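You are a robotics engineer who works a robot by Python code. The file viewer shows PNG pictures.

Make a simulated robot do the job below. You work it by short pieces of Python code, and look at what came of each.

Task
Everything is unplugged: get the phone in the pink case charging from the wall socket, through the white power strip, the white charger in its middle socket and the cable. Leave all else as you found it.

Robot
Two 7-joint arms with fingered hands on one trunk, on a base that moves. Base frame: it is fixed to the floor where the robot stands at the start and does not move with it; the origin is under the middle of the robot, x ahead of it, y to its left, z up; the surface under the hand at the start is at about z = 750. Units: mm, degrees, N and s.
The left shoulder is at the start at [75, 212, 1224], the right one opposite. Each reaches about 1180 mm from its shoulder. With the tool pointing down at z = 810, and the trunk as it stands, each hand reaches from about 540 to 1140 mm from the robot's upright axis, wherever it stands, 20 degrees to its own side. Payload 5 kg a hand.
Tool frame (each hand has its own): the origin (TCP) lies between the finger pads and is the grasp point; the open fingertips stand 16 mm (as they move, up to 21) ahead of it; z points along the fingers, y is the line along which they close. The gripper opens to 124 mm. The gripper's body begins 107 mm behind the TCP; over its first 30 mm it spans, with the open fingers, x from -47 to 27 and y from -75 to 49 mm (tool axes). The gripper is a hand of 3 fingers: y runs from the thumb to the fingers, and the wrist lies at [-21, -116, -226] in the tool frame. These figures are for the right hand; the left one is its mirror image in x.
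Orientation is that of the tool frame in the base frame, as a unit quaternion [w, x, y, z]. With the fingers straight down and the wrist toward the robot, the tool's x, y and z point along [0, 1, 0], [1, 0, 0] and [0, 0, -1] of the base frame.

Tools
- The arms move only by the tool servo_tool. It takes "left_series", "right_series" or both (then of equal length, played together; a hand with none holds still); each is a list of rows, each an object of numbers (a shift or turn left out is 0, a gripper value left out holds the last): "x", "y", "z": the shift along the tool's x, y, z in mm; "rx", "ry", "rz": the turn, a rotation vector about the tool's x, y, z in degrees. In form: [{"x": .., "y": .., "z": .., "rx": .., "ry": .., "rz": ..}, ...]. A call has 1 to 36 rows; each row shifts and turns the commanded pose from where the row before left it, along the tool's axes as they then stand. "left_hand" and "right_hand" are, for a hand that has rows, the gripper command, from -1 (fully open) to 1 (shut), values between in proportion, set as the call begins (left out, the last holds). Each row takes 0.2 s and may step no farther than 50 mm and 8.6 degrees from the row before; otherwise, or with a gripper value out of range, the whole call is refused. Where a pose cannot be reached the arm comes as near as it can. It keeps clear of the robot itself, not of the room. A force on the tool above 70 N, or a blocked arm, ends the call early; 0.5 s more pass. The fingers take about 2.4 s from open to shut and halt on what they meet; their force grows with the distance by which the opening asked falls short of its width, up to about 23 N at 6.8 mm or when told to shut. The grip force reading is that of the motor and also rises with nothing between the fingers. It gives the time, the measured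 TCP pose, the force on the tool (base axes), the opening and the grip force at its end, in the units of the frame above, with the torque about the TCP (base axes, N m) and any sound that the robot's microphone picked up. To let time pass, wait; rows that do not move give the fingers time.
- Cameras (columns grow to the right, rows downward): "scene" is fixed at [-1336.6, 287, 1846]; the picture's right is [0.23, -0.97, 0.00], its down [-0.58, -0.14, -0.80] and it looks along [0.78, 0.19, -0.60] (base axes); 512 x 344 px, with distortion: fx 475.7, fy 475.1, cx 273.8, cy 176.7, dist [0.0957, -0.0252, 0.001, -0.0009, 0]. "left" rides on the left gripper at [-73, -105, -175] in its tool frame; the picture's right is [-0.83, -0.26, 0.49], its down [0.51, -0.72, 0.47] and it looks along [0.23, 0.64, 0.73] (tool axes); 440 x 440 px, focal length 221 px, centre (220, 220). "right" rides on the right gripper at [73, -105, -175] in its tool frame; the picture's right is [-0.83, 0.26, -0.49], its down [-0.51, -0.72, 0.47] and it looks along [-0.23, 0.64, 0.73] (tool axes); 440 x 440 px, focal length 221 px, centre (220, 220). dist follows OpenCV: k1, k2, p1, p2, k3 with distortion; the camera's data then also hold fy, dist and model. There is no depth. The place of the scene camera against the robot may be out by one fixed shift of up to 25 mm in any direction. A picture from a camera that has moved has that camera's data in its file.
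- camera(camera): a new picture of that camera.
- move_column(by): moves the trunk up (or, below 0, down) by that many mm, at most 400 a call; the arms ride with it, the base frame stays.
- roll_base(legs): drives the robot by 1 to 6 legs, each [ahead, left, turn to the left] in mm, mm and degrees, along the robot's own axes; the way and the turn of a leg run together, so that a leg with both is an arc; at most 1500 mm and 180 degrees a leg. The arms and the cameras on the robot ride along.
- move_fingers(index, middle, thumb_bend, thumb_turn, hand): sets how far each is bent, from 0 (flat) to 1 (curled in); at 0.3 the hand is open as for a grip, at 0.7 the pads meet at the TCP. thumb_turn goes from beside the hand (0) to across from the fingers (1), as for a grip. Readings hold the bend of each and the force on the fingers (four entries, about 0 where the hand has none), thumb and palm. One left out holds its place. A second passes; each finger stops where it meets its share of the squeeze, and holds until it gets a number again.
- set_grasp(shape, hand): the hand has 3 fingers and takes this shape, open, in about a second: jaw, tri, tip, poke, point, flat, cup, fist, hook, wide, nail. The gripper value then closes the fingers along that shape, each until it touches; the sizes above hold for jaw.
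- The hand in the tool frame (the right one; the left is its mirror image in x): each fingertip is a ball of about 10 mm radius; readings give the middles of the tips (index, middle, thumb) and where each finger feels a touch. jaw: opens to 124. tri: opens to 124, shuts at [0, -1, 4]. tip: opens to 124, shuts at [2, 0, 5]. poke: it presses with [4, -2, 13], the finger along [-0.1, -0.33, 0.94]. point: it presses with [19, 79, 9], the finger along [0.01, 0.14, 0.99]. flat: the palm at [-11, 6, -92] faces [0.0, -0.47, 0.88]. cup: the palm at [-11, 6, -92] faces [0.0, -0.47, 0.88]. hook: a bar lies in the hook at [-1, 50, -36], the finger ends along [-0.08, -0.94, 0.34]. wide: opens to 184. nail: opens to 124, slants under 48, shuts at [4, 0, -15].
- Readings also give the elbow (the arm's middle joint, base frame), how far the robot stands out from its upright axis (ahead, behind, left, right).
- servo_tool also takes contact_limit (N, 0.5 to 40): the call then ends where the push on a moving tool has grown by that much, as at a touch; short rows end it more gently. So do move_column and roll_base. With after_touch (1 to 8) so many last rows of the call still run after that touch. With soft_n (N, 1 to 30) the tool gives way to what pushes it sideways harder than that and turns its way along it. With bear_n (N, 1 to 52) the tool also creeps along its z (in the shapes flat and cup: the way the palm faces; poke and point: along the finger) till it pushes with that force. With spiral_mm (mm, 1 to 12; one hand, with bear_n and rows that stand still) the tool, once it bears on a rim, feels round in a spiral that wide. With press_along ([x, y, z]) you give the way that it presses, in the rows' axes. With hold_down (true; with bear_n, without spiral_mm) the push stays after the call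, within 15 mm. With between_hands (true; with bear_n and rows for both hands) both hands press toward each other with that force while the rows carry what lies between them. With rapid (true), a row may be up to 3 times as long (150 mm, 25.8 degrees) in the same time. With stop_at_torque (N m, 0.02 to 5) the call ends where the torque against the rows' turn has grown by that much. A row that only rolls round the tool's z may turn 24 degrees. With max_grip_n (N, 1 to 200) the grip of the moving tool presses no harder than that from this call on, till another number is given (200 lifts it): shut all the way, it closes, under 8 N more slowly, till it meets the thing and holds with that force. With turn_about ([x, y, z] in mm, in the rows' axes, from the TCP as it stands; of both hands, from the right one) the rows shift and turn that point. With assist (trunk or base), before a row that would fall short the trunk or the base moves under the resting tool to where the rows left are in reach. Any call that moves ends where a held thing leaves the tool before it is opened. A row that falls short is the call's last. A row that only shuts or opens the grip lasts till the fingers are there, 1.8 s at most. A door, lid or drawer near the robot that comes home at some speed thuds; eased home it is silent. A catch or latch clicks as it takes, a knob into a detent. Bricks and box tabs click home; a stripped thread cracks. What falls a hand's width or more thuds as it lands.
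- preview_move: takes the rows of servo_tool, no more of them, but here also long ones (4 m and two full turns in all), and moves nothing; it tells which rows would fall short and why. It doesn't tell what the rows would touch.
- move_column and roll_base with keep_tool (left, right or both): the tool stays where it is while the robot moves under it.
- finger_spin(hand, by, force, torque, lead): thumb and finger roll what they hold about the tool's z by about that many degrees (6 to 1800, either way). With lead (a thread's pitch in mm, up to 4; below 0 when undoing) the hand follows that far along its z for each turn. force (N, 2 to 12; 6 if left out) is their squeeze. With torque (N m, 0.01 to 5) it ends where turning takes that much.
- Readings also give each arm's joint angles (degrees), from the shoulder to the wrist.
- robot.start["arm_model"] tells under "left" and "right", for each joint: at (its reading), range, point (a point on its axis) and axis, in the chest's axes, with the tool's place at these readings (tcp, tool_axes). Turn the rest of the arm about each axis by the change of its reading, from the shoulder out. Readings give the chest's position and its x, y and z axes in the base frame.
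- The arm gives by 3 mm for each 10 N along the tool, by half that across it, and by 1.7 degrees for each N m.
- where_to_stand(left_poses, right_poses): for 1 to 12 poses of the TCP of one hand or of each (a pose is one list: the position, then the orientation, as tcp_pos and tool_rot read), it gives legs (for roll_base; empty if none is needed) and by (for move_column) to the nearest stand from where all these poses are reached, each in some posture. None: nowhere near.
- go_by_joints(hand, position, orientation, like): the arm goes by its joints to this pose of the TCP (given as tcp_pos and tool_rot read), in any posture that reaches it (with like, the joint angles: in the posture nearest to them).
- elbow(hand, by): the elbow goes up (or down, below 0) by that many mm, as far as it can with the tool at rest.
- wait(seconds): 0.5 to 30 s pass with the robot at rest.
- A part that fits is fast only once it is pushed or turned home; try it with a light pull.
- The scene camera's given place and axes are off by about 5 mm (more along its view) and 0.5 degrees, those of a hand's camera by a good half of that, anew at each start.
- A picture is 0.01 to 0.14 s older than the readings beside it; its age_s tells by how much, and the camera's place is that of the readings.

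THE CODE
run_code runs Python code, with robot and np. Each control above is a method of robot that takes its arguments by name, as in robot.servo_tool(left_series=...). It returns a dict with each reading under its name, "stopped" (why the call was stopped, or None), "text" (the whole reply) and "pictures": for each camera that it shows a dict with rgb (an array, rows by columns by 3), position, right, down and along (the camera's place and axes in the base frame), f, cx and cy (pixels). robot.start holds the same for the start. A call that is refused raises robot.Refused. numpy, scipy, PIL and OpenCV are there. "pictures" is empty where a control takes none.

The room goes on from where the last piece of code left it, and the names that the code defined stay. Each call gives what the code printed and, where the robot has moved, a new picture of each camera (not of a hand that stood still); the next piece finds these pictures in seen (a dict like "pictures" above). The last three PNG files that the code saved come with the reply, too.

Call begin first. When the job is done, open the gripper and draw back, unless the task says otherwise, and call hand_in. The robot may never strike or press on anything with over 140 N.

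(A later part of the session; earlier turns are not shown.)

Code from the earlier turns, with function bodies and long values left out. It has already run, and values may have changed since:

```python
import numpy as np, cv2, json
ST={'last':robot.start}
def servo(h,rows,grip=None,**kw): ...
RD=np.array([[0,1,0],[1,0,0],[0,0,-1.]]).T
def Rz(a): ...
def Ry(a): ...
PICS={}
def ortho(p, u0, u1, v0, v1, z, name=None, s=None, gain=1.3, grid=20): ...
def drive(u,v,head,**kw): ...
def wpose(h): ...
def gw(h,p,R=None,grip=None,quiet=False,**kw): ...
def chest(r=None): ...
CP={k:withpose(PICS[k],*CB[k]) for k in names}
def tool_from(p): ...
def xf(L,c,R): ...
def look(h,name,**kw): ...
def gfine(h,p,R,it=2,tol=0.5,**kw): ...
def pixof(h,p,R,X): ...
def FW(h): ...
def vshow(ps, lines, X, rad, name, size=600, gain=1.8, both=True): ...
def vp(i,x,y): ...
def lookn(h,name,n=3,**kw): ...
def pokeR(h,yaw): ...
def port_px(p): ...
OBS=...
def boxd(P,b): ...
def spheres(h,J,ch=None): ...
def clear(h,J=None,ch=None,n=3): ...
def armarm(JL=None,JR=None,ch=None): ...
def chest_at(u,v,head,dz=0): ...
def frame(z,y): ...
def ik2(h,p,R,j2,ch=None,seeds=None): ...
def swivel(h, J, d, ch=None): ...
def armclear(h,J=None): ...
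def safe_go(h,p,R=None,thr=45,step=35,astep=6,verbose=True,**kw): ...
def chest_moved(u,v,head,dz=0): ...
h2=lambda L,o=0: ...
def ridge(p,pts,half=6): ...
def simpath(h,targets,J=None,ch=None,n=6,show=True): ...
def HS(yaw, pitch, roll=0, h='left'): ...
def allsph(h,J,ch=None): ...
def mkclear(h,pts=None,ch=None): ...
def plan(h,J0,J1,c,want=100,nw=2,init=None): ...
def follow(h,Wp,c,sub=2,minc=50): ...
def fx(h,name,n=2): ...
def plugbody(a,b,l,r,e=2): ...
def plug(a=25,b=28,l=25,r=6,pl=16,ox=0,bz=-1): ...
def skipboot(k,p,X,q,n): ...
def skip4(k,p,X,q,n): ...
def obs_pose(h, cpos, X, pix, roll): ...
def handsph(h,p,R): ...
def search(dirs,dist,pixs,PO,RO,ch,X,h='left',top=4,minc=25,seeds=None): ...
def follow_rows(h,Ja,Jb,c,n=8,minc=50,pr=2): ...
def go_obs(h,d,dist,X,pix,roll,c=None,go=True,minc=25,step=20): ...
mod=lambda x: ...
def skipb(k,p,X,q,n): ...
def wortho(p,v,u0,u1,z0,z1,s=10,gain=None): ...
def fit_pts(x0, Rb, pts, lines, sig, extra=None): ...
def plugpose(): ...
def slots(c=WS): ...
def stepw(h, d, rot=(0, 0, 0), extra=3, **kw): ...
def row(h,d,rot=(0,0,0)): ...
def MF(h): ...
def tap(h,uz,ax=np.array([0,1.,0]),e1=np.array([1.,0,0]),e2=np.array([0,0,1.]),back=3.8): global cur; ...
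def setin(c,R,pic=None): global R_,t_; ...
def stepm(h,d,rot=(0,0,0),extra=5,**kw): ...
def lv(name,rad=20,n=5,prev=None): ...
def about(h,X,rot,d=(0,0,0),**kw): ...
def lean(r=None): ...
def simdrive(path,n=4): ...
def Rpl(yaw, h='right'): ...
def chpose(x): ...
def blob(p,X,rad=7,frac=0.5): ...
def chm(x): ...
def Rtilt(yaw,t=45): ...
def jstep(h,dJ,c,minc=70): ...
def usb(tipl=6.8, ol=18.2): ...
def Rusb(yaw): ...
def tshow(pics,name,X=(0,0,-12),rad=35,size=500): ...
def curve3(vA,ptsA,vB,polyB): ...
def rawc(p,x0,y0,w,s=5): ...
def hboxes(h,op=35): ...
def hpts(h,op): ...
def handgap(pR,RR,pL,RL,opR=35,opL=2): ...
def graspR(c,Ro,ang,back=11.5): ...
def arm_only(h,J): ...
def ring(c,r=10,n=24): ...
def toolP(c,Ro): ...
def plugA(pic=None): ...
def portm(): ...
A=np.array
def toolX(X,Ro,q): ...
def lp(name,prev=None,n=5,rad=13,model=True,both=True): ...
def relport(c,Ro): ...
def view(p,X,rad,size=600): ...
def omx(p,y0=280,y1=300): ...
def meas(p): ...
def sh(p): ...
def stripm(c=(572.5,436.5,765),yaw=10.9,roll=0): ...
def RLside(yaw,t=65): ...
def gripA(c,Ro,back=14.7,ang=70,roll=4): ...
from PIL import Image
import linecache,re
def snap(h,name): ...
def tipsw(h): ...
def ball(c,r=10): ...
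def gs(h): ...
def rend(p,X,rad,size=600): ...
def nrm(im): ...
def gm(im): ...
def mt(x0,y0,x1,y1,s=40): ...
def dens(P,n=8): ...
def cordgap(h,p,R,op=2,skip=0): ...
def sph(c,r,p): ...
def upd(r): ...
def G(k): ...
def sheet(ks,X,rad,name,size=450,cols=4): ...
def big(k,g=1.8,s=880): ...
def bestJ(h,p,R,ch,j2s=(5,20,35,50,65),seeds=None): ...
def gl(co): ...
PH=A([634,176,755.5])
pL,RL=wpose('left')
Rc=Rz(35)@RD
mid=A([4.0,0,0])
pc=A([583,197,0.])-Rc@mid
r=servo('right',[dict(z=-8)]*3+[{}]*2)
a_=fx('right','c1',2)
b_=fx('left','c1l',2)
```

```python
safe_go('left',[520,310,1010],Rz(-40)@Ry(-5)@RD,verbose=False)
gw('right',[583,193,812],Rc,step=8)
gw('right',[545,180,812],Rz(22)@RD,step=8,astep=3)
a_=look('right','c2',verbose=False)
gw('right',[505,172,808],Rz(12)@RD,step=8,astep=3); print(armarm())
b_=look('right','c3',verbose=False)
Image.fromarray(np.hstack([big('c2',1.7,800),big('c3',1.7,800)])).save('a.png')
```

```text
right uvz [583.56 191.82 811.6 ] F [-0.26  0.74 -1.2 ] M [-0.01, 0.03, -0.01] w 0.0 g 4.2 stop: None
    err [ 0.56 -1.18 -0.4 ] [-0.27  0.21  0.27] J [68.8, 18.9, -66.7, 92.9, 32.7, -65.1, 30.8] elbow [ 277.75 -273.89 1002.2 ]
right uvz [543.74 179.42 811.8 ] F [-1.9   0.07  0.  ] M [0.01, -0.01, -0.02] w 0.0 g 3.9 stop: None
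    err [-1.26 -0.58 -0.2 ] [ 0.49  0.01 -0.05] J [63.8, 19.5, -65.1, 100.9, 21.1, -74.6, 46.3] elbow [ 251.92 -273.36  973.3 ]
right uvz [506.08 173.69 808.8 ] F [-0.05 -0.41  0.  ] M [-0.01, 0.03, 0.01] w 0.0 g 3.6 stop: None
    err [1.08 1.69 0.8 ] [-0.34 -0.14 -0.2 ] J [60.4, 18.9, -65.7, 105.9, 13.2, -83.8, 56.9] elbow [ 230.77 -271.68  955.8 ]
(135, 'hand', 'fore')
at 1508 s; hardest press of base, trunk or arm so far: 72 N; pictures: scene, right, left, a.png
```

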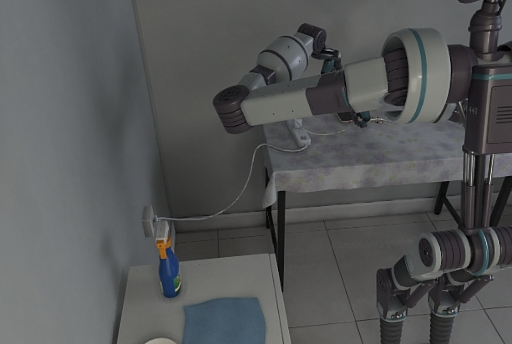

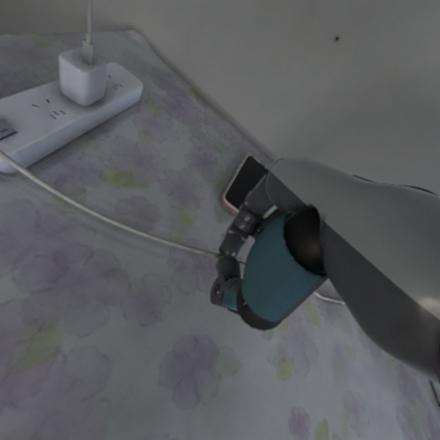

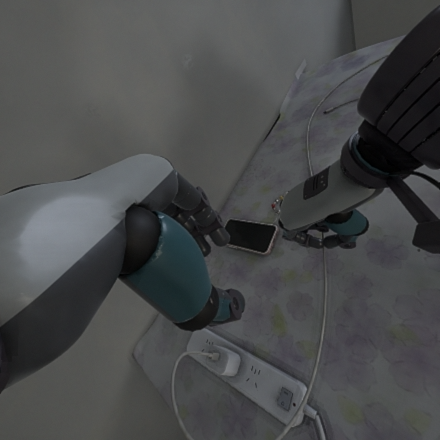

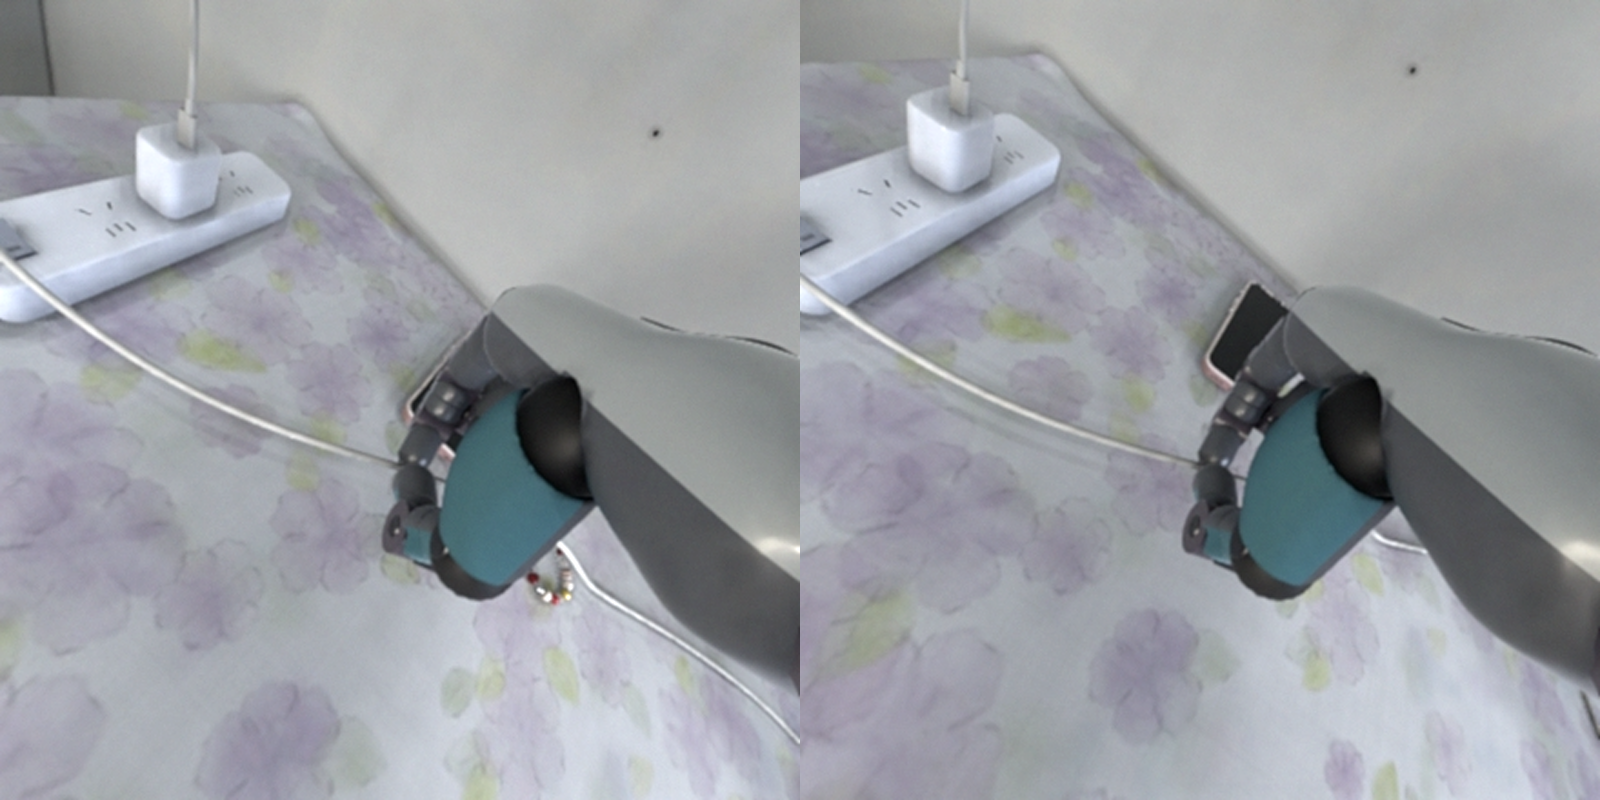

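```python
gw('right',[497,168,770],Rz(12)@RD,step=8)
gw('right',[497,168,751],Rz(12)@RD,step=4,contact_limit=2.5)
r=servo('right',[{}]*5,grip=0.62); gs('right')
gw('right',[497,168,790],Rz(12)@RD,step=8)
safe_go('right',[500,20,930],Rz(5)@RD)
look('right','c4',verbose=False); look('left','c4l',verbose=False)
Image.fromarray(np.vstack([ortho(CP[k],380,850,-400,480,752,s=1.6,gain=1.7,grid=50) for k in ('c4','c4l')])).save('a.png')
```

```text
right uvz [498.34 169.21 768.7 ] F [-0.25 -0.97  0.1 ] M [0.0, 0.0, -0.02] w 0.0 g 4.7 stop: None
    err [ 1.34  1.21 -1.3 ] [-0.17 -0.15 -0.04] J [58.0, 19.9, -67.2, 104.5, 10.9, -79.9, 58.2] elbow [ 216.06 -279.12  944.2 ]
right uvz [494.34 166.21 751.9 ] F [ 0.16  1.01 -0.2 ] M [-0.02, 0.01, -0.01] w 0.0 g 3.9 stop: None
    err [-2.66 -1.79  0.9 ] [-0.16  0.01 -0.04] J [56.9, 20.1, -67.5, 103.5, 9.9, -78.3, 58.3] elbow [ 206.2  -281.53  938.6 ]
right w 22.9 g 0.0 [0.0, 0.0, 0.0, 0.0, 0.0, 0.1] tips [[4.5, 22.2, -14.9], [-12.9, -4.7, -57.1], [2.7, -22.9, -15.9]] touch None F [ 0.    0.03 -0.28]
right uvz [497.27 166.62 788.5 ] F [-0.12  0.26  0.5 ] M [-0.0, -0.01, 0.0] w 22.9 g 0.1 stop: None
    err [ 0.27 -1.38 -1.5 ] [0.25 0.06 0.11] J [58.4, 20.1, -65.7, 106.2, 12.2, -81.6, 57.0] elbow [ 216.47 -282.9   947.7 ]
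right uvz [501.15  20.71 928.8 ] F [ 0.09  0.82 -1.  ] M [-0.01, 0.01, -0.01] w 22.9 g 0.0 stop: None
    err [ 1.15  0.71 -1.2 ] [ 0.48 -0.07  0.33] J [62.5, 34.2, -54.4, 122.5, 25.0, -92.8, 57.2] elbow [ 211.49 -394.67 1008.  ]
    clear [(198, 'table', 'elbow'), (304, 'bwall', 'hand'), (338, 'arc', 'cam')] worst arm 156 arm-arm (201, 'hand', 'cam')
at 1517 s; hardest press of base, trunk or arm so far: 72 N; pictures: scene, right, a.png
```

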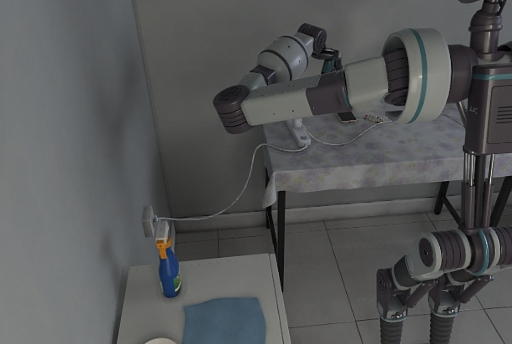

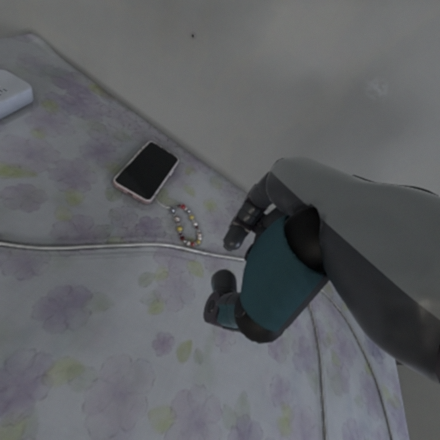

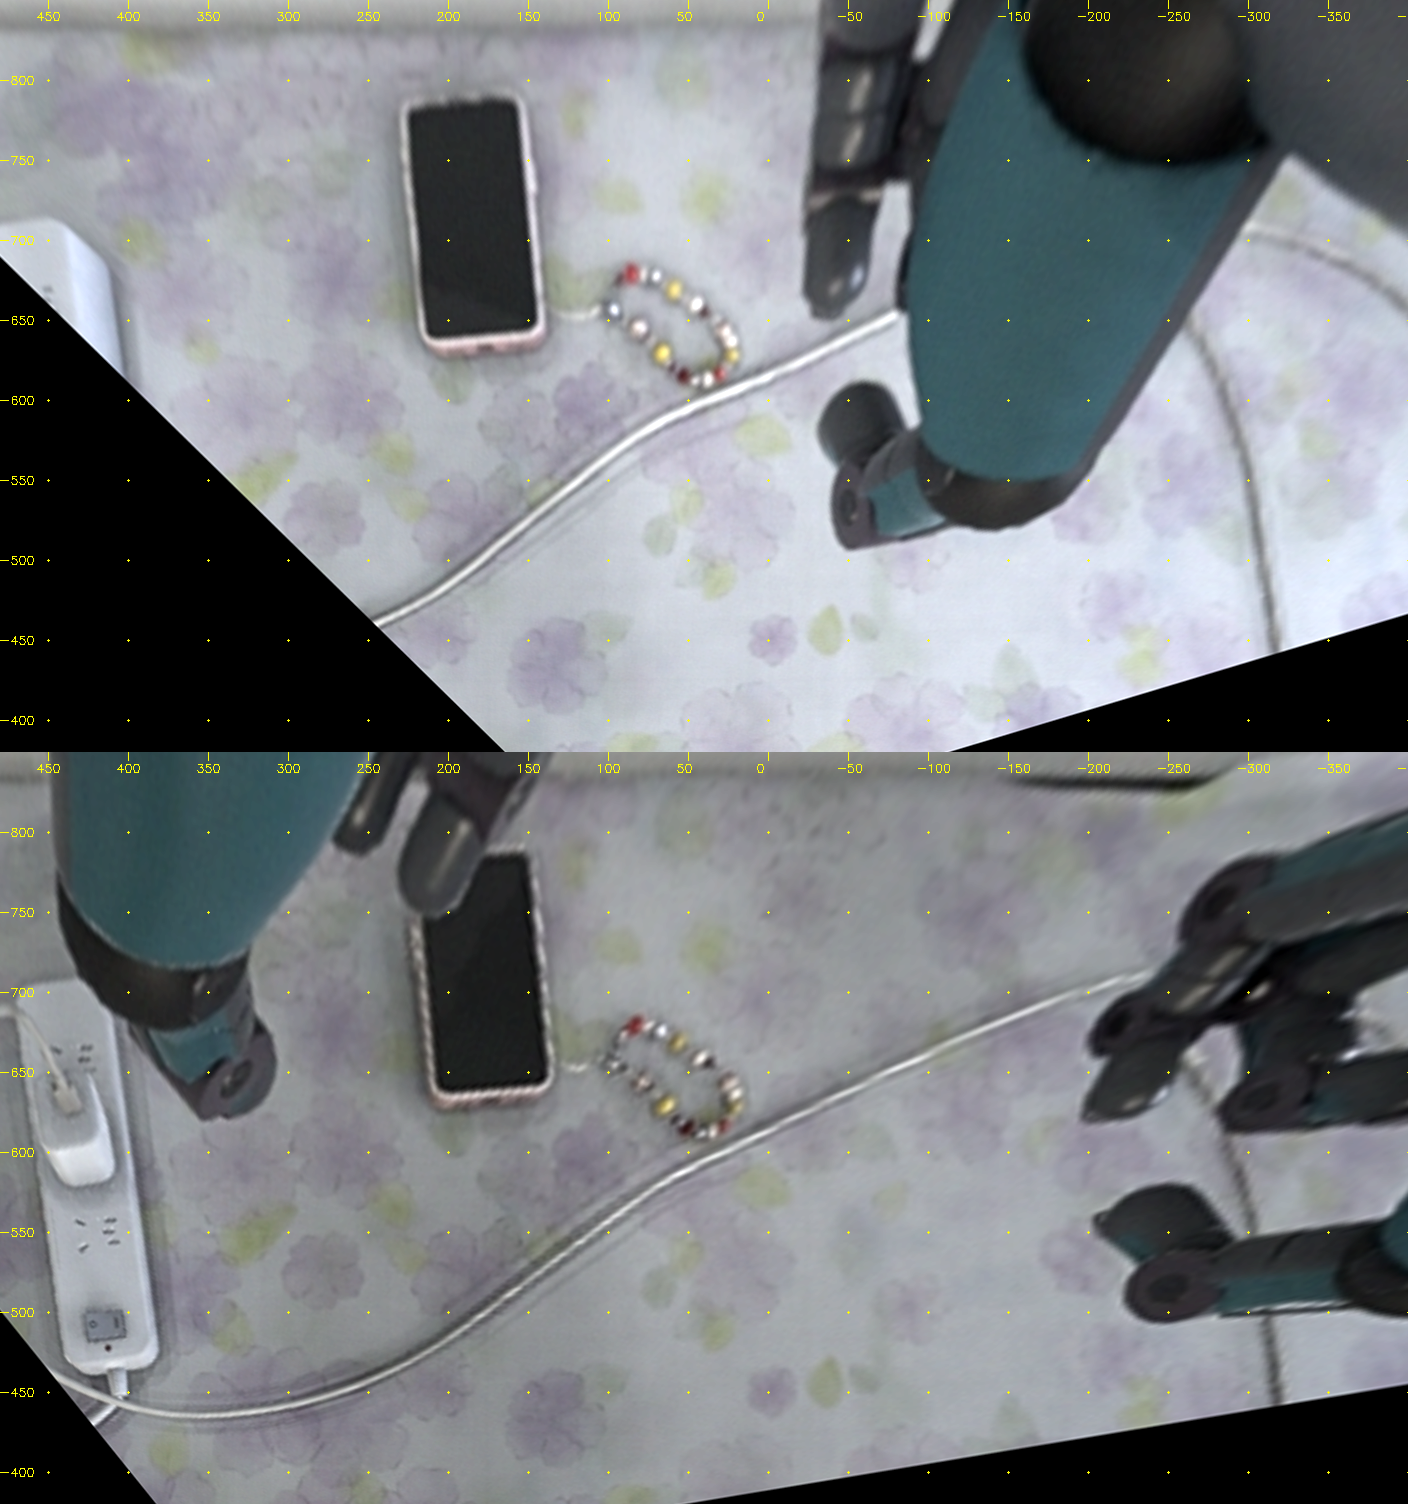

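```python
OBS['arc']=([425,370,750],[600,480,938])
def orbitR(X,yaw,off=(44,-122,22),pitch=-42): return A(X)+Rz(yaw-10)@A(off,float), Rz(yaw)@Ry(pitch)@RD
pH,RH=orbitR(PH,62); pH=pH+[0,25,0]; print(pH,pixof('right',pH,RH,PH))
for (u,v,hd) in [(-129,64,0),(-50,0,0),(-20,-60,0),(-20,60,0),(-20,100,-10)]:
    ch=chest_moved(u,v,hd); print('stand',u,v,hd)
    print('  L ins ',bestJ('left',A([615,175,752.]),Rpl(4,'left'),ch))
    print('  L pick',bestJ('left',A([655,-260,748.]),Rpl(28,'left'),ch))
    for j2 in (10,35,60): print('  R hold',bestJ('right',pH,RH,ch,j2s=(j2,)))
```

```text
[757.23 160.56 777.5 ] (array([ 72., 241., 177.]), array([598.39,  22.74, 837.14]))
stand -129 64 0
  L ins  (13, (13, 'arc'), 54, array([ 86.,  37., -90.,  74., 109., -49., -65.]))
  L pick (np.float64(78.35188789095226), (159, 'table'), 15, array([ 85.,  -7., -90.,  45.,  77., -38., -11.]))
  R hold (53, (53, 'table'), 32, array([ 62.,  10., -40.,  50., 116., -39., -90.]))
  R hold (53, (53, 'table'), 41, array([ 80.,  18., -90.,  50.,   9.,  28.,  56.]))
  R hold (53, (53, 'table'), 41, array([ 80.,  18., -90.,  50.,   9.,  28.,  56.]))
stand -50 0 0
  L ins  (24, (24, 'arc'), 9, array([  41.,    5.,    4.,   88.,   42., -105.,  -79.]))
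  L pick (121, (121, 'arc'), 30, array([ 83.,   7., -90.,  72.,  59., -42.,   8.]))
  R hold (53, (53, 'table'), 32, array([ 53.,  10., -40.,  67., 100., -32., -76.]))
  R hold (np.float64(5.000000000000142), (53, 'table'), 1, array([  70.,   20.,  -76.,   67.,  163.,  -15., -111.]))
  R hold (53, (53, 'table'), 44, array([ 78.,  21., -90.,  67.,  21.,  15.,  40.]))
stand -20 -60 0
  L ins  (np.float64(21.107042965033713), (29, 'arc'), 4, array([  39.,    5.,   12.,   91.,   41., -111.,  -84.]))
  L pick (111, (111, 'arc'), 38, array([ 81.,  16., -90.,  83.,  56., -43.,  11.]))
  R hold (53, (53, 'table'), 32, array([ 55.,  10., -50.,  69., 100., -23., -71.]))
  R hold (np.float64(5.000000006680523), (53, 'table'), 1, array([  69.,   17.,  -77.,   70.,  163.,   -9., -112.]))
  R hold (53, (53, 'table'), 40, array([ 76.,  18., -90.,  70.,  36.,  11.,  25.]))
stand -20 60 0
  L ins  (8, (8, 'arc'), 12, array([  38.,    5.,   -3.,   94.,   44., -102.,  -72.]))
  L pick (104, (104, 'arc'), 24, array([ 81.,   2., -90.,  70.,  54., -44.,  13.]))
  R hold (53, (53, 'table'), 32, array([ 44.,  10., -27.,  75.,  89., -41., -73.]))
  R hold (np.float64(5.000000000000142), (53, 'table'), 1, array([  68.,   28.,  -75.,   75.,  163.,  -15., -111.]))
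  R hold (53, (53, 'table'), 52, array([ 76.,  29., -90.,  75.,  24.,  15.,  37.]))
stand -20 100 -10
  L ins  (9, (9, 'arc'), 44, array([ 80.,  55., -90., 100.,  95., -38., -45.]))
  L pick (104, (104, 'arc'), 31, array([ 83.,   9., -90.,  73.,  51., -43.,  21.]))
  R hold (53, (53, 'table'), 32, array([ 53.,  10., -43.,  68., 103., -38., -79.]))
  R hold (np.float64(5.000000000000142), (53, 'table'), 1, array([  72.,   20.,  -81.,   68.,  163.,  -21., -111.]))
  R hold (53, (53, 'table'), 43, array([ 77.,  20., -90.,  69.,   2.,  20.,  56.]))
at 1517 s; hardest press of base, trunk or arm so far: 72 N; pictures: none, as the robot has not moved
```

```python
ks=list(PICS.keys()); i0=ks.index('ea3'); print(ks[i0-2:i0+25])
def tsheet(ks,X=(0,0,-10),rad=30,size=450,cols=4,name='a.png',h='right'):
    ims=[]
    for k in ks:
        p=G(k); t,Q=tool_from(p); im,_=rend(p,t+Q@A(X,float),rad,size); im=nrm(im); cv2.putText(im,k,(5,18),0,0.6,(255,255,0),2); ims.append(im)
    while len(ims)%cols: ims.append(ims[0]*0)
    Image.fromarray(np.vstack([np.hstack(ims[i:i+cols]) for i in range(0,len(ims),cols)])).save(name)
tsheet([k for k in ks[i0-1:i0+25] if PICS[k].get('hand')=='right'][:4])
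Image.fromarray(np.hstack([big(k,1.7,600) for k in [k for k in ks[i0:i0+25] if PICS[k].get('hand')=='left'][:3]])).save('b.png')
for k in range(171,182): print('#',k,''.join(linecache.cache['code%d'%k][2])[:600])
```

```text
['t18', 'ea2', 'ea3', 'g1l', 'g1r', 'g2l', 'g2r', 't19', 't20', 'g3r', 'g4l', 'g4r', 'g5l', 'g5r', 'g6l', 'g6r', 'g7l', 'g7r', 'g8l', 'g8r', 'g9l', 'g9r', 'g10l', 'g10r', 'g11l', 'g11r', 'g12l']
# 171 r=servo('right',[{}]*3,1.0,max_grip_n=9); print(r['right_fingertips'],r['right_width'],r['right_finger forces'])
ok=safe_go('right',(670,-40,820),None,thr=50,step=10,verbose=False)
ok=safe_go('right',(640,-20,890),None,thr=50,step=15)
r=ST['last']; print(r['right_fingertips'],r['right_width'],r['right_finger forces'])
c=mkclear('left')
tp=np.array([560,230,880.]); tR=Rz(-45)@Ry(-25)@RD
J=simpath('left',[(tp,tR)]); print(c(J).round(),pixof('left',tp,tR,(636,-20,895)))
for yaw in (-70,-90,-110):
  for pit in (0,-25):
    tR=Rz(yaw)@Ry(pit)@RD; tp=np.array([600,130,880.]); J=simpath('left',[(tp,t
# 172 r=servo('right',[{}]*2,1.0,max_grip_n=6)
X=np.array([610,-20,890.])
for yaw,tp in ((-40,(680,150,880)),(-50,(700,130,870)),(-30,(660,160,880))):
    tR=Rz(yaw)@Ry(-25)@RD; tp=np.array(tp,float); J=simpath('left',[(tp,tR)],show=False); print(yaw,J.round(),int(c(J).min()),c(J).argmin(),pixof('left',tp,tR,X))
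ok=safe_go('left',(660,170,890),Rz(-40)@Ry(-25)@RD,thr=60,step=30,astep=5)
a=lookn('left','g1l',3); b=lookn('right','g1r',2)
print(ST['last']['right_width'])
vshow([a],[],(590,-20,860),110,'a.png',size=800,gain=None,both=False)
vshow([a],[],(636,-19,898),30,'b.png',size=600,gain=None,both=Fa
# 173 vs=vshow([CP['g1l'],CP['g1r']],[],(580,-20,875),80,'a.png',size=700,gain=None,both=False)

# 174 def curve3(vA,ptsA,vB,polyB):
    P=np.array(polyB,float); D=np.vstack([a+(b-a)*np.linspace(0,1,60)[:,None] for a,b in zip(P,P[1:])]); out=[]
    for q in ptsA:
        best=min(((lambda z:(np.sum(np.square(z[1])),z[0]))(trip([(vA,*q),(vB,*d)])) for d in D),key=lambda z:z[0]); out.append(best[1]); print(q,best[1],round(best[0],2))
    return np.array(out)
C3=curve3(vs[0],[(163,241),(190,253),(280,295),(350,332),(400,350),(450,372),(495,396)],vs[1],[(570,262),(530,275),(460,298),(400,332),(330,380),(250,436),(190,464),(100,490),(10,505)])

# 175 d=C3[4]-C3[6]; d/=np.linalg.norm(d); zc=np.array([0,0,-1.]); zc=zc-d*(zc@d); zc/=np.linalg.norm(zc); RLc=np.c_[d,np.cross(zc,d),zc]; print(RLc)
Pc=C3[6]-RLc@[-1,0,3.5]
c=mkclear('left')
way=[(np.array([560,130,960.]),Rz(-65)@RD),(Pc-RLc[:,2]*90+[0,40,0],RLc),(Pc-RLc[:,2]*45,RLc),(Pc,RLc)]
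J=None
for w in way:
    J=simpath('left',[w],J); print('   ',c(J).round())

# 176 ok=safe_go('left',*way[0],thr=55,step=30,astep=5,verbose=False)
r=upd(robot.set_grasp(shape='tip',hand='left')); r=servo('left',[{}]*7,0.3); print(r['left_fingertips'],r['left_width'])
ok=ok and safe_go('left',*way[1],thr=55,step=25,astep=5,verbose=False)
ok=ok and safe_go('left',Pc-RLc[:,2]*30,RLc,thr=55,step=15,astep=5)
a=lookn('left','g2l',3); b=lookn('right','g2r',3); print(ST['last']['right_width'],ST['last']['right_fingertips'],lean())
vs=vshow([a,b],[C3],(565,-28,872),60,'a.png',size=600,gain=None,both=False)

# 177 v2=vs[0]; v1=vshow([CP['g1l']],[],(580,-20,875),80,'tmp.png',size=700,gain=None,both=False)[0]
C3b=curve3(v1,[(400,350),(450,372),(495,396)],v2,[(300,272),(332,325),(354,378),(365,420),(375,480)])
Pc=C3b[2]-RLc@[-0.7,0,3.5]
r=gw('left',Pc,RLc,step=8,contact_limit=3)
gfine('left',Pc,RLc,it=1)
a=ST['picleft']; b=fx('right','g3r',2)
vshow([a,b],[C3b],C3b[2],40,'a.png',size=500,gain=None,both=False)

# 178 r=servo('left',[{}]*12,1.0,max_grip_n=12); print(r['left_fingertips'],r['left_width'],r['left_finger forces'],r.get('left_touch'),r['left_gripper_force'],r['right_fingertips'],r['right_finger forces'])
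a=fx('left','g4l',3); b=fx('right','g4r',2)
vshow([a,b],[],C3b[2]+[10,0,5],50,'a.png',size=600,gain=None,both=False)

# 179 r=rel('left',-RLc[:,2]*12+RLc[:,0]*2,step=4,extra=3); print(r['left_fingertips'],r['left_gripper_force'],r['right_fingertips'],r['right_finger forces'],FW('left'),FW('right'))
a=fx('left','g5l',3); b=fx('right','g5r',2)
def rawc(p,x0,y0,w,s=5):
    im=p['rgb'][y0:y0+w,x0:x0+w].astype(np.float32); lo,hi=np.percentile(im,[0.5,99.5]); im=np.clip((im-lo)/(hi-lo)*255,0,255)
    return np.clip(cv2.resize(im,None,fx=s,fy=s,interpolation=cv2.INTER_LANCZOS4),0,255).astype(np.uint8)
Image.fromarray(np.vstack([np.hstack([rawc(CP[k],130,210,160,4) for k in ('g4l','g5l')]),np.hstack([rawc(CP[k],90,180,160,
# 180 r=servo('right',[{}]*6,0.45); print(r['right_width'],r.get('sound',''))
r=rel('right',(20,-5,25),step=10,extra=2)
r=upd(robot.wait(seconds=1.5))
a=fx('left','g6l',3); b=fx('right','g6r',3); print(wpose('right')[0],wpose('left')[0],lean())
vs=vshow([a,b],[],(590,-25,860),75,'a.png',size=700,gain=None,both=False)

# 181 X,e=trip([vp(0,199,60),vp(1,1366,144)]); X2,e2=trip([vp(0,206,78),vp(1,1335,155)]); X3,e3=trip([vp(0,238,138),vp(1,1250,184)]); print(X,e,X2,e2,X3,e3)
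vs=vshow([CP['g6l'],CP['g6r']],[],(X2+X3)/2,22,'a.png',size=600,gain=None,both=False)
at 1517 s; hardest press of base, trunk or arm so far: 72 N; pictures: a.png, b.png
```

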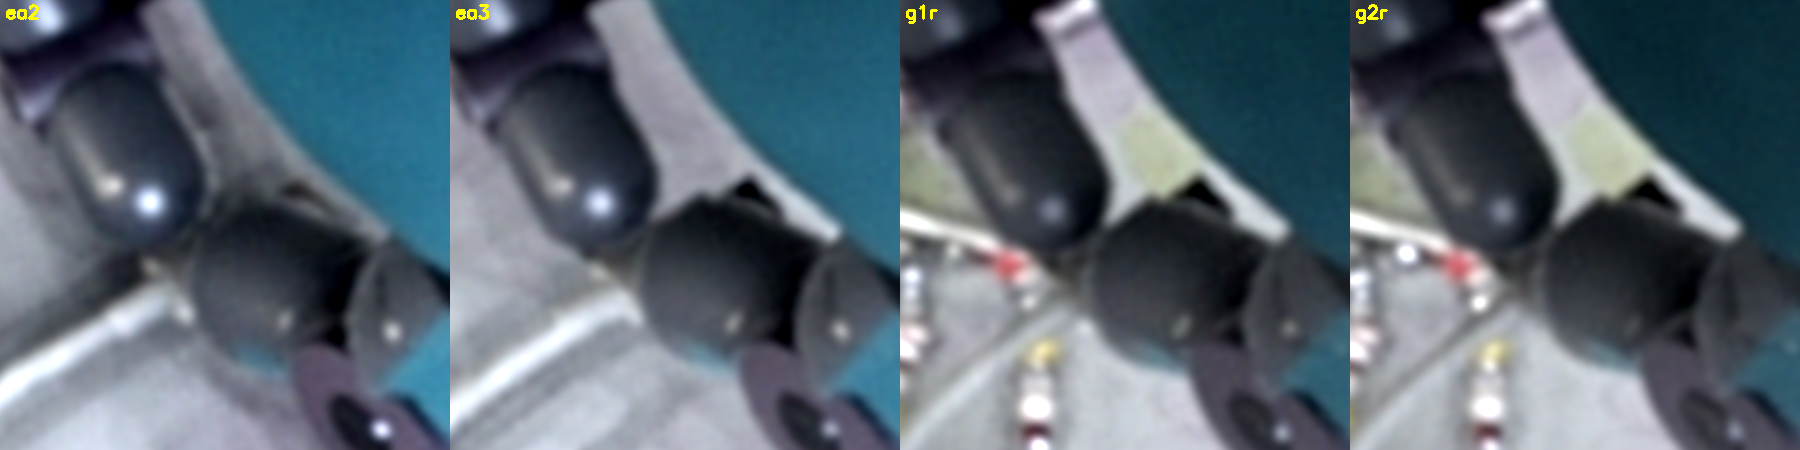

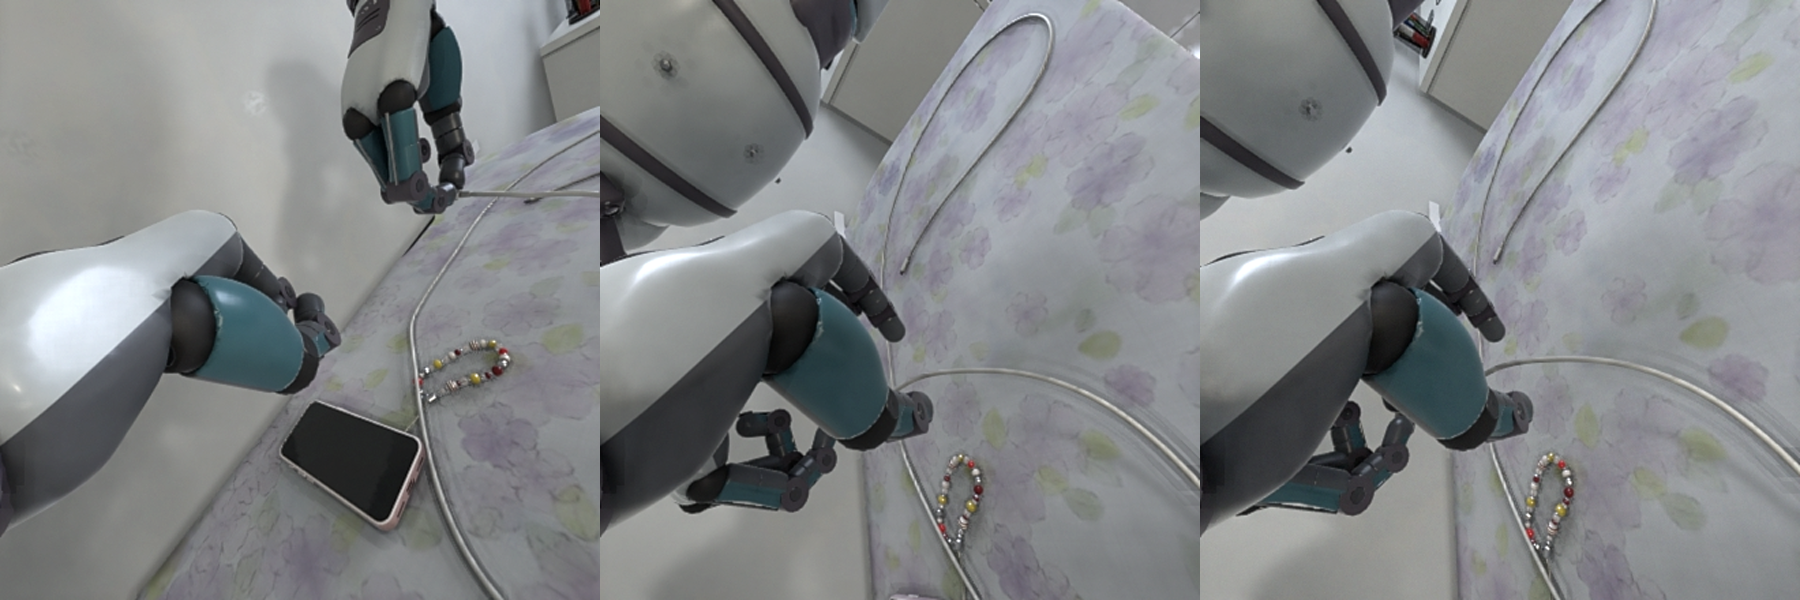

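```python
r=upd(robot.set_grasp(shape='fist',hand='right'))
simpath('right',[(A([470,-200,980.]),Rz(0)@RD),(A([430,-400,980.]),Rz(-10)@RD)])
safe_go('right',[470,-200,980],RD,verbose=False); safe_go('right',[430,-420,980],Rz(-10)@RD)
simdrive([(-50,0,0)],2)
drive(-50,0,0); print(wpose('left')[0],wpose('right')[0],lean())
r=upd(robot.set_grasp(shape='nail',hand='left')); r=servo('left',[{}]*6,grip=0.66); gs('left')
J=simpath('left',[(A([620,50,950.]),Rz(-50)@RD),(A([650,-200,850.]),Rpl(28,'left')),(A([655,-260,748.]),Rpl(28,'left'))]); print(armarm(JL=J))
```

```text
[ 470. -200.  980.] [ 55.  62. -40. 131.  41. -82.  55.] err 0.0 elb [  85. -562. 1116.] worst (214, 'table', 'elbow')
[ 430. -400.  980.] [ 43.  93. -38. 127.  50. -54.  62.] err 0.0 elb [ -50. -629. 1318.] worst (297, 'table', 'hand')
right uvz [ 428.15 -416.57  980.  ] F [0.27 0.43 0.4 ] M [0.05, 0.02, 0.01] w 0.0 g 0.1 stop: None
    err [-1.85  3.43 -0.  ] [ 0.14  0.21 -0.17] J [39.4, 95.7, -35.8, 126.2, 51.1, -50.3, 61.2] elbow [ -57.61 -627.69 1339.7 ]
    clear [(297, 'table', 'hand'), (379, 'bwall', 'hand'), (709, 'arc', 'cam')] worst arm 384 arm-arm (299, 'upper', 'upper')
[-89.  32.  -0.] [(80, 'arc'), (197, 'table')]
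[-50.   0.   0.] [(104, 'arc'), (197, 'table')]
base [-53.16  -1.78] 0.40000000000000213 None [726.0, 260.0, 724.0, 773.0]
[ 597.69  243.86 1009.3 ] [ 507.16 -482.97  980.3 ] ['hardest press of base, trunk or arm so far: 72 N']
left w 21.9 g 0.1 [0.0, 0.0, 0.1, 0.0, 0.1, 0.0] tips [[-4.5, 20.8, -12.6], [13.4, -4.7, -57.7], [-3.1, -21.1, -16.5]] touch None F [0.06 0.05 0.  ]
[620.  50. 950.] [ 69.  40. -53. 112.  58. -70.   8.] err 0.0 elb [ 304.  496. 1065.] worst (103, 'arc', 'fore')
[ 650. -200.  850.] [ 72.  13. -65.  87.  51. -63.  -0.] err 0.0 elb [ 381.  285. 1020.] worst (36, 'arc', 'elbow')
[ 655. -260.  748.] [ 69.   5. -68.  72.  48. -54.  -4.] err 0.0 elb [367. 216. 993.] worst (58, 'arc', 'elbow')
(266, 'cam', 'hand')
at 1533 s; hardest press of base, trunk or arm so far: 72 N; pictures: scene, right, left
```

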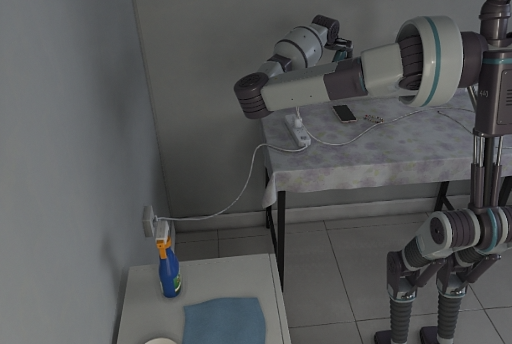

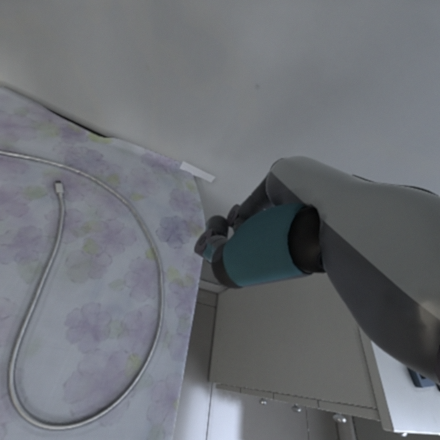

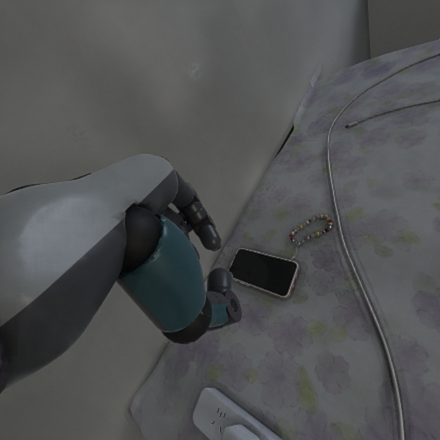

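```python
ch=chest(); PO,RO=allsph('right',ST['last']['right_joint angles'],ch)
OBS['phone']=([630,138,750],[790,228,762])
def dirv(az,el): return (np.cos(np.radians(az))*np.cos(np.radians(el)),np.sin(np.radians(az))*np.cos(np.radians(el)),np.sin(np.radians(el)))
search({'a':dirv(184,30),'b':dirv(184,65),'c':dirv(150,40)},165,[(350,250),(330,330),(370,200),(300,370)],PO,RO,ch,PH,h='left',top=3,minc=12,seeds=[[60,40,-50,100,50,-60,10]])
```

```text
a 32
   53 80 (350, 250) 210 [707. 161. 839.] z [0.82, 0.41, -0.39] y [0.46, -0.89, 0.03] [ 23.   5.  -9. 109.   9. -37. -78.] [ 53. 246. 829.]
   59 79 (370, 200) 225 [702. 201. 866.] z [0.77, 0.57, -0.29] y [0.61, -0.79, 0.1] [ 21.   5.  -9. 110. -13. -31. -58.] [ 39. 246. 828.]
   60 78 (370, 200) 240 [705. 167. 866.] z [0.84, 0.51, -0.18] y [0.5, -0.86, -0.1] [ 21.   5. -11. 110.  -7. -32. -76.] [ 43. 244. 828.]
b 9
   29 80 (370, 200) 315 [753. 201. 806.] z [0.47, 0.54, -0.7] y [0.54, -0.8, -0.25] [ 39.   5.  -9.  96.   4. -69. -66.] [185. 246. 862.]
   28 80 (370, 200) 330 [756. 166. 806.] z [0.59, 0.49, -0.64] y [0.34, -0.87, -0.35] [ 39.   5. -11.  96.   8. -70. -80.] [188. 245. 863.]
   27 80 (370, 200) 300 [743. 233. 802.] z [0.35, 0.56, -0.75] y [0.72, -0.67, -0.16] [ 38.   5.  -7.  97.  -1. -69. -53.] [178. 248. 860.]
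c 20
   53 81 (370, 200) 225 [677.  88. 844.] z [0.96, -0.16, -0.23] y [-0.24, -0.89, -0.4] [  25.    5.   -3.  108.   49.  -62. -146.] [ 69. 249. 831.]
   62 74 (370, 200) 210 [699. 114. 852.] z [0.95, -0.04, -0.31] y [-0.12, -0.97, -0.22] [  26.    5.   -2.  107.   49.  -58. -132.] [ 82. 250. 833.]
   46 65 (350, 250) 180 [693. 110. 824.] z [0.85, -0.09, -0.51] y [-0.16, -0.98, -0.09] [  29.    5.   -1.  104.   50.  -67. -122.] [106. 251. 838.]
at 1533 s; hardest press of base, trunk or arm so far: 72 N; pictures: none, as the robot has not moved
```

```python
safe_go('left',[620,50,950],Rz(-50)@RD,thr=30)
safe_go('left',[650,-200,850],Rpl(28,'left'),thr=25); 
safe_go('left',[690,-235,790],Rpl(28,'left'),thr=25); lookn('left','b0',5)
print(pixof('left',*wpose('left'),(661,-257,753)))
lookn('right','b0r',4)
Image.fromarray(np.hstack([ortho(CP[k],625,695,-290,-225,753,s=12,gain=1.8,grid=10) for k in ('b0','b0r')])).save('a.png')
```

```text
left uvz [620.24  51.75 950.8 ] F [-0.46 -0.36 -0.2 ] M [0.02, 0.0, 0.03] w 21.8 g 0.1 stop: None
    err [0.24 1.75 0.8 ] [-0.02  0.11  0.27] J [69.1, 40.0, -53.1, 111.7, 58.4, -70.1, 7.6] elbow [ 304.84  495.52 1062.4 ]
    clear [(104, 'arc', 'fore'), (174, 'bwall', 'hand'), (226, 'mains', 'elbow')] worst arm 104 arm-arm (299, 'upper', 'upper')
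left uvz [ 648.42 -201.24  849.2 ] F [ 1.09 -0.51 -0.4 ] M [-0.03, 0.03, -0.02] w 21.8 g 0.1 stop: None
    err [-1.58 -1.24 -0.8 ] [0.23 0.02 0.01] J [71.6, 12.3, -63.9, 86.8, 50.6, -63.9, -0.8] elbow [ 380.61  281.27 1015.3 ]
    clear [(54, 'arc', 'elbow'), (141, 'bwall', 'hand'), (168, 'table', 'hand')] worst arm 34 arm-arm (253, 'cam', 'cam')
left uvz [ 689.43 -236.13  789.1 ] F [ 0.01 -0.54  0.8 ] M [0.0, 0.0, 0.02] w 21.8 g 0.2 stop: None
    err [-0.57 -1.13 -0.9 ] [-0.22 -0.13 -0.09] J [71.6, 6.0, -65.1, 72.0, 51.7, -56.3, -7.7] elbow [ 382.79  227.44 1013.  ]
    clear [(93, 'arc', 'elbow'), (98, 'bwall', 'hand'), (107, 'table', 'hand')] worst arm 65 arm-arm (276, 'cam', 'hand')
reg n 293 med 0.12 d [0.56, -1.49, 0.57, 0.27, 0.06, 0.06]
(array([262., 257., 240.]), array([ 577.03, -177.36,  963.11]))
reg n 70 med 0.09 d [-0.93, -2.8, 0.04, -0.01, 0.02, 0.0]
at 1544 s; hardest press of base, trunk or arm so far: 72 N; pictures: scene, left, a.png
```

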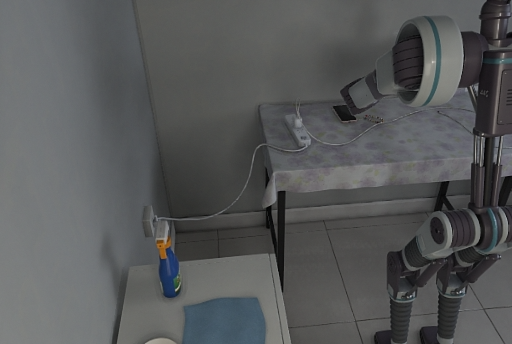

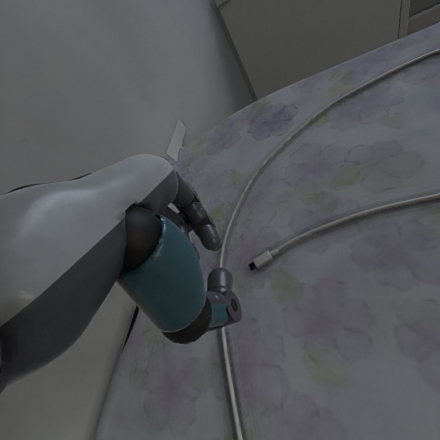

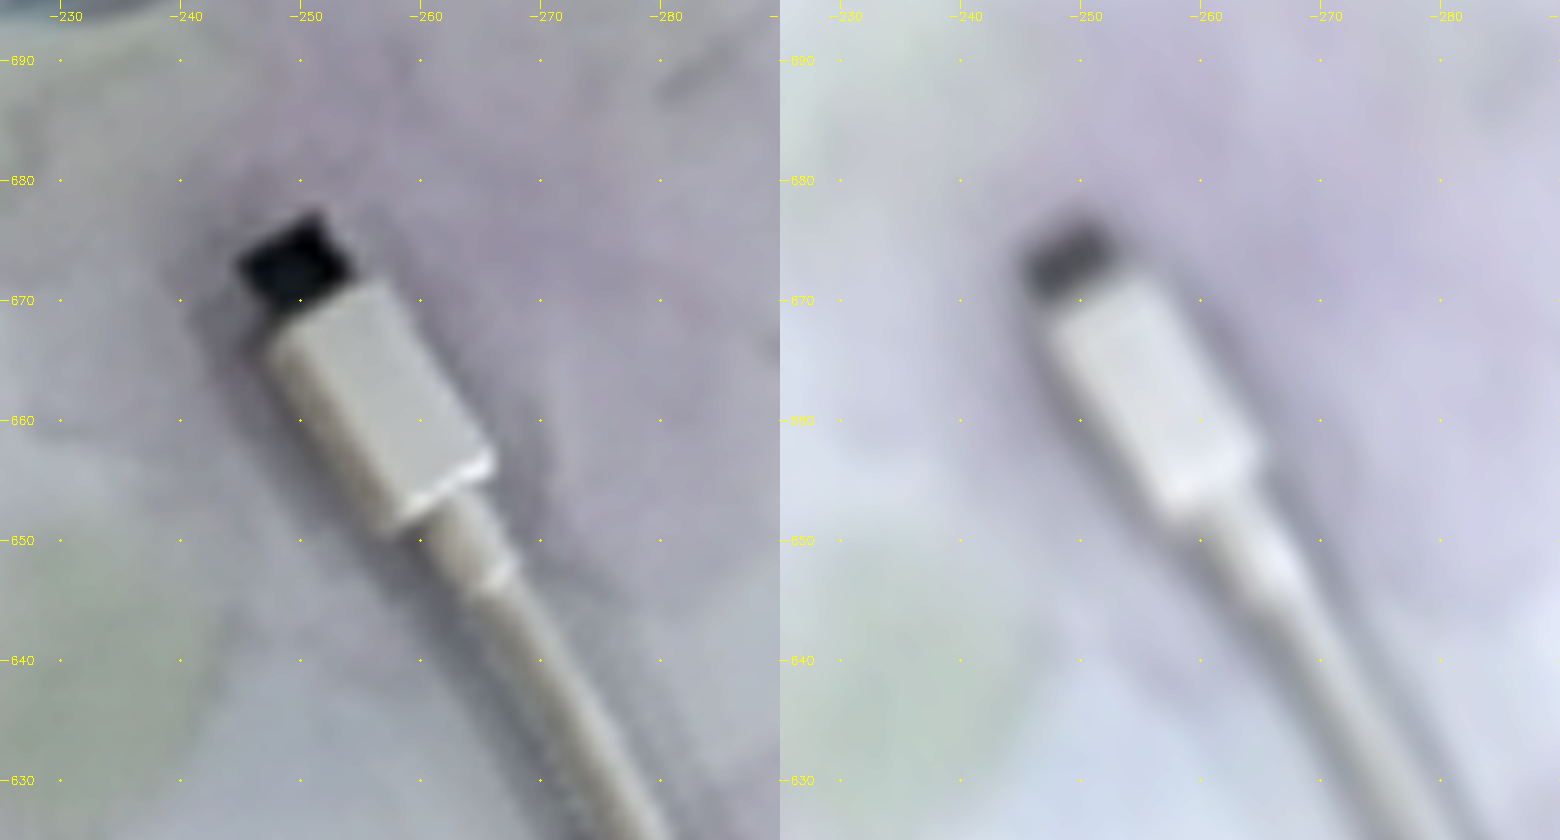

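```python
cB=A([669.0,-251.7,753.0]); yB=32
vshow([CP['b0'],CP['b0r']],xf(usb(7.3),cB,Rusb(yB)),cB-[5,3,0],25,'a.png',size=600,gain=None,both=False)
for g in (0.5,0.66,0.85,1.0,0.8,0.66):
    r=servo('left',[{}]*6,grip=g,max_grip_n=5); print(g,r['left_width'],r['left_fingertips'][0],r['left_fingertips'][2],r['left_bend'])
```

```text
0.5 31.2 [-4.1, 25.8, -13.3] [-2.5, -25.4, -17.0] [0.71, 0.93, 0.5, 1.0]
0.66 21.1 [-4.9, 19.9, -14.9] [-3.4, -21.0, -15.7] [0.72, 0.93, 0.5, 1.0]
0.85 8.8 [-6.0, 14.4, -13.5] [-3.1, -15.2, -17.6] [0.74, 0.93, 0.5, 1.0]
1.0 0.1 [-6.4, 6.2, -13.6] [-3.0, -9.8, -16.6] [0.76, 0.99, 0.54, 1.0]
0.8 11.8 [-5.3, 16.1, -13.5] [-3.8, -16.6, -16.0] [0.73, 0.93, 0.5, 1.0]
0.66 19.7 [-5.1, 21.2, -14.1] [-2.2, -21.0, -17.0] [0.72, 0.93, 0.5, 1.0]
at 1555 s; hardest press of base, trunk or arm so far: 72 N; pictures: scene, a.png
```

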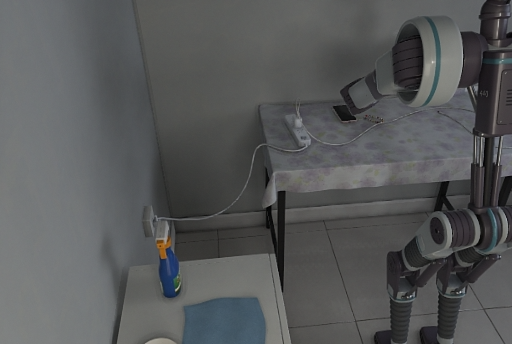

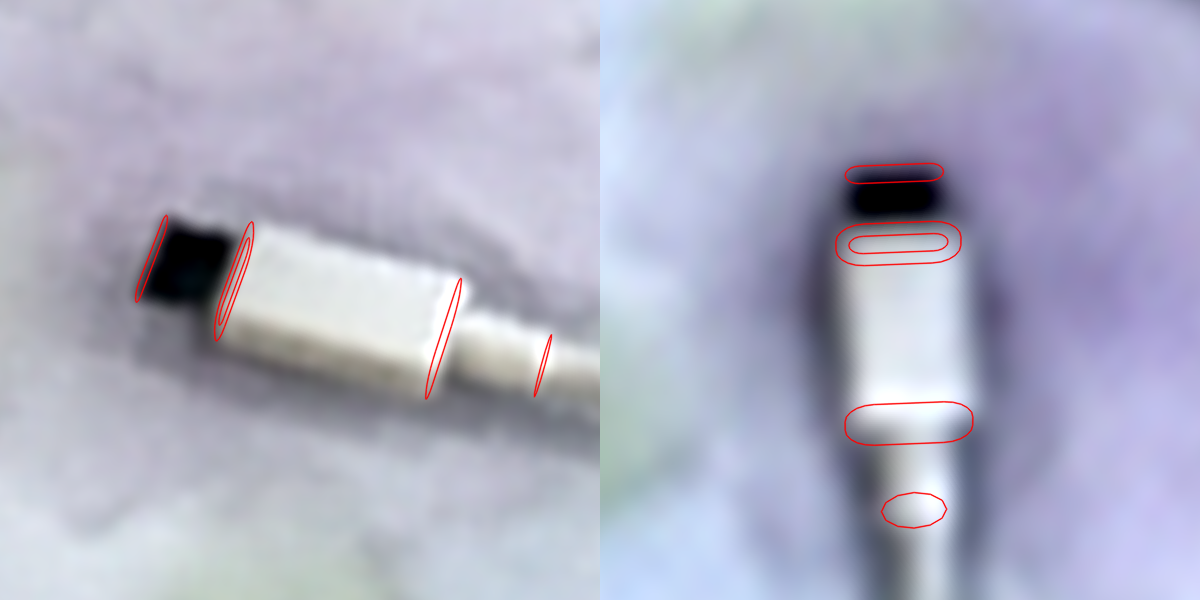

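```python
RB=Rpl(yB,'left'); gB=cB-Rusb(yB)[:,2]*12.5; gB[2]=0
pB=gB-RB@A([-4.0,0,0])
gw('left',pB+[0,0,772],RB,step=10)
gw('left',pB+[0,0,759],RB,step=6,contact_limit=3)
gfine('left',pB+[0,0,755],RB,contact_limit=3)
r=servo('left',[{}]*10,bear_n=3); gs('left'); print(wpose('left')[0],r['stopped'],lean())
a_=lookn('left','b1',3); print(tool_from(a_)[0], pB)
vshow([a_],xf(usb(6.8),cB,Rusb(yB)),cB-[8,5,0],28,'a.png',size=700,gain=None,both=True)
```

```text
left uvz [ 663.08 -254.49  772.7 ] F [ 0.31 -0.33 -1.  ] M [-0.0, -0.01, 0.01] w 19.7 g 0.1 stop: None
    err [1.29 1.71 0.7 ] [ 0.08  0.35 -0.3 ] J [69.0, 5.1, -66.1, 74.7, 44.8, -56.9, 0.7] elbow [369.22 217.65 994.1 ]
left uvz [ 660.36 -254.34  757.8 ] F [ 0.19 -0.07  0.1 ] M [0.02, 0.0, 0.0] w 19.7 g 0.0 stop: None
    err [-1.43  1.87 -1.2 ] [ 0.02 -0.23  0.32] J [68.1, 4.9, -66.4, 74.1, 43.4, -55.7, 1.1] elbow [365.35 218.13 988.1 ]
fine: left over [-0.48, 0.01, 0.34] [-0.25, -0.26, 0.16]
left w 22.1 g 0.1 [0.0, 0.0, 0.0, 0.0, 0.1, 0.0] tips [[-4.6, 20.9, -15.1], [12.7, -4.2, -55.8], [-1.2, -20.9, -16.3]] touch None F [ 0.39 -0.05  1.06]
[ 660.98 -254.67  744.6 ] None ['hardest press of base, trunk or arm so far: 72 N']
reg n 254 med 0.12 d [0.43, -1.51, 1.54, 0.12, -0.05, -0.03]
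[ 661.52 -256.43  746.39] [ 661.79 -256.2     0.  ]
at 1561 s; hardest press of base, trunk or arm so far: 72 N; pictures: scene, left, a.png
```

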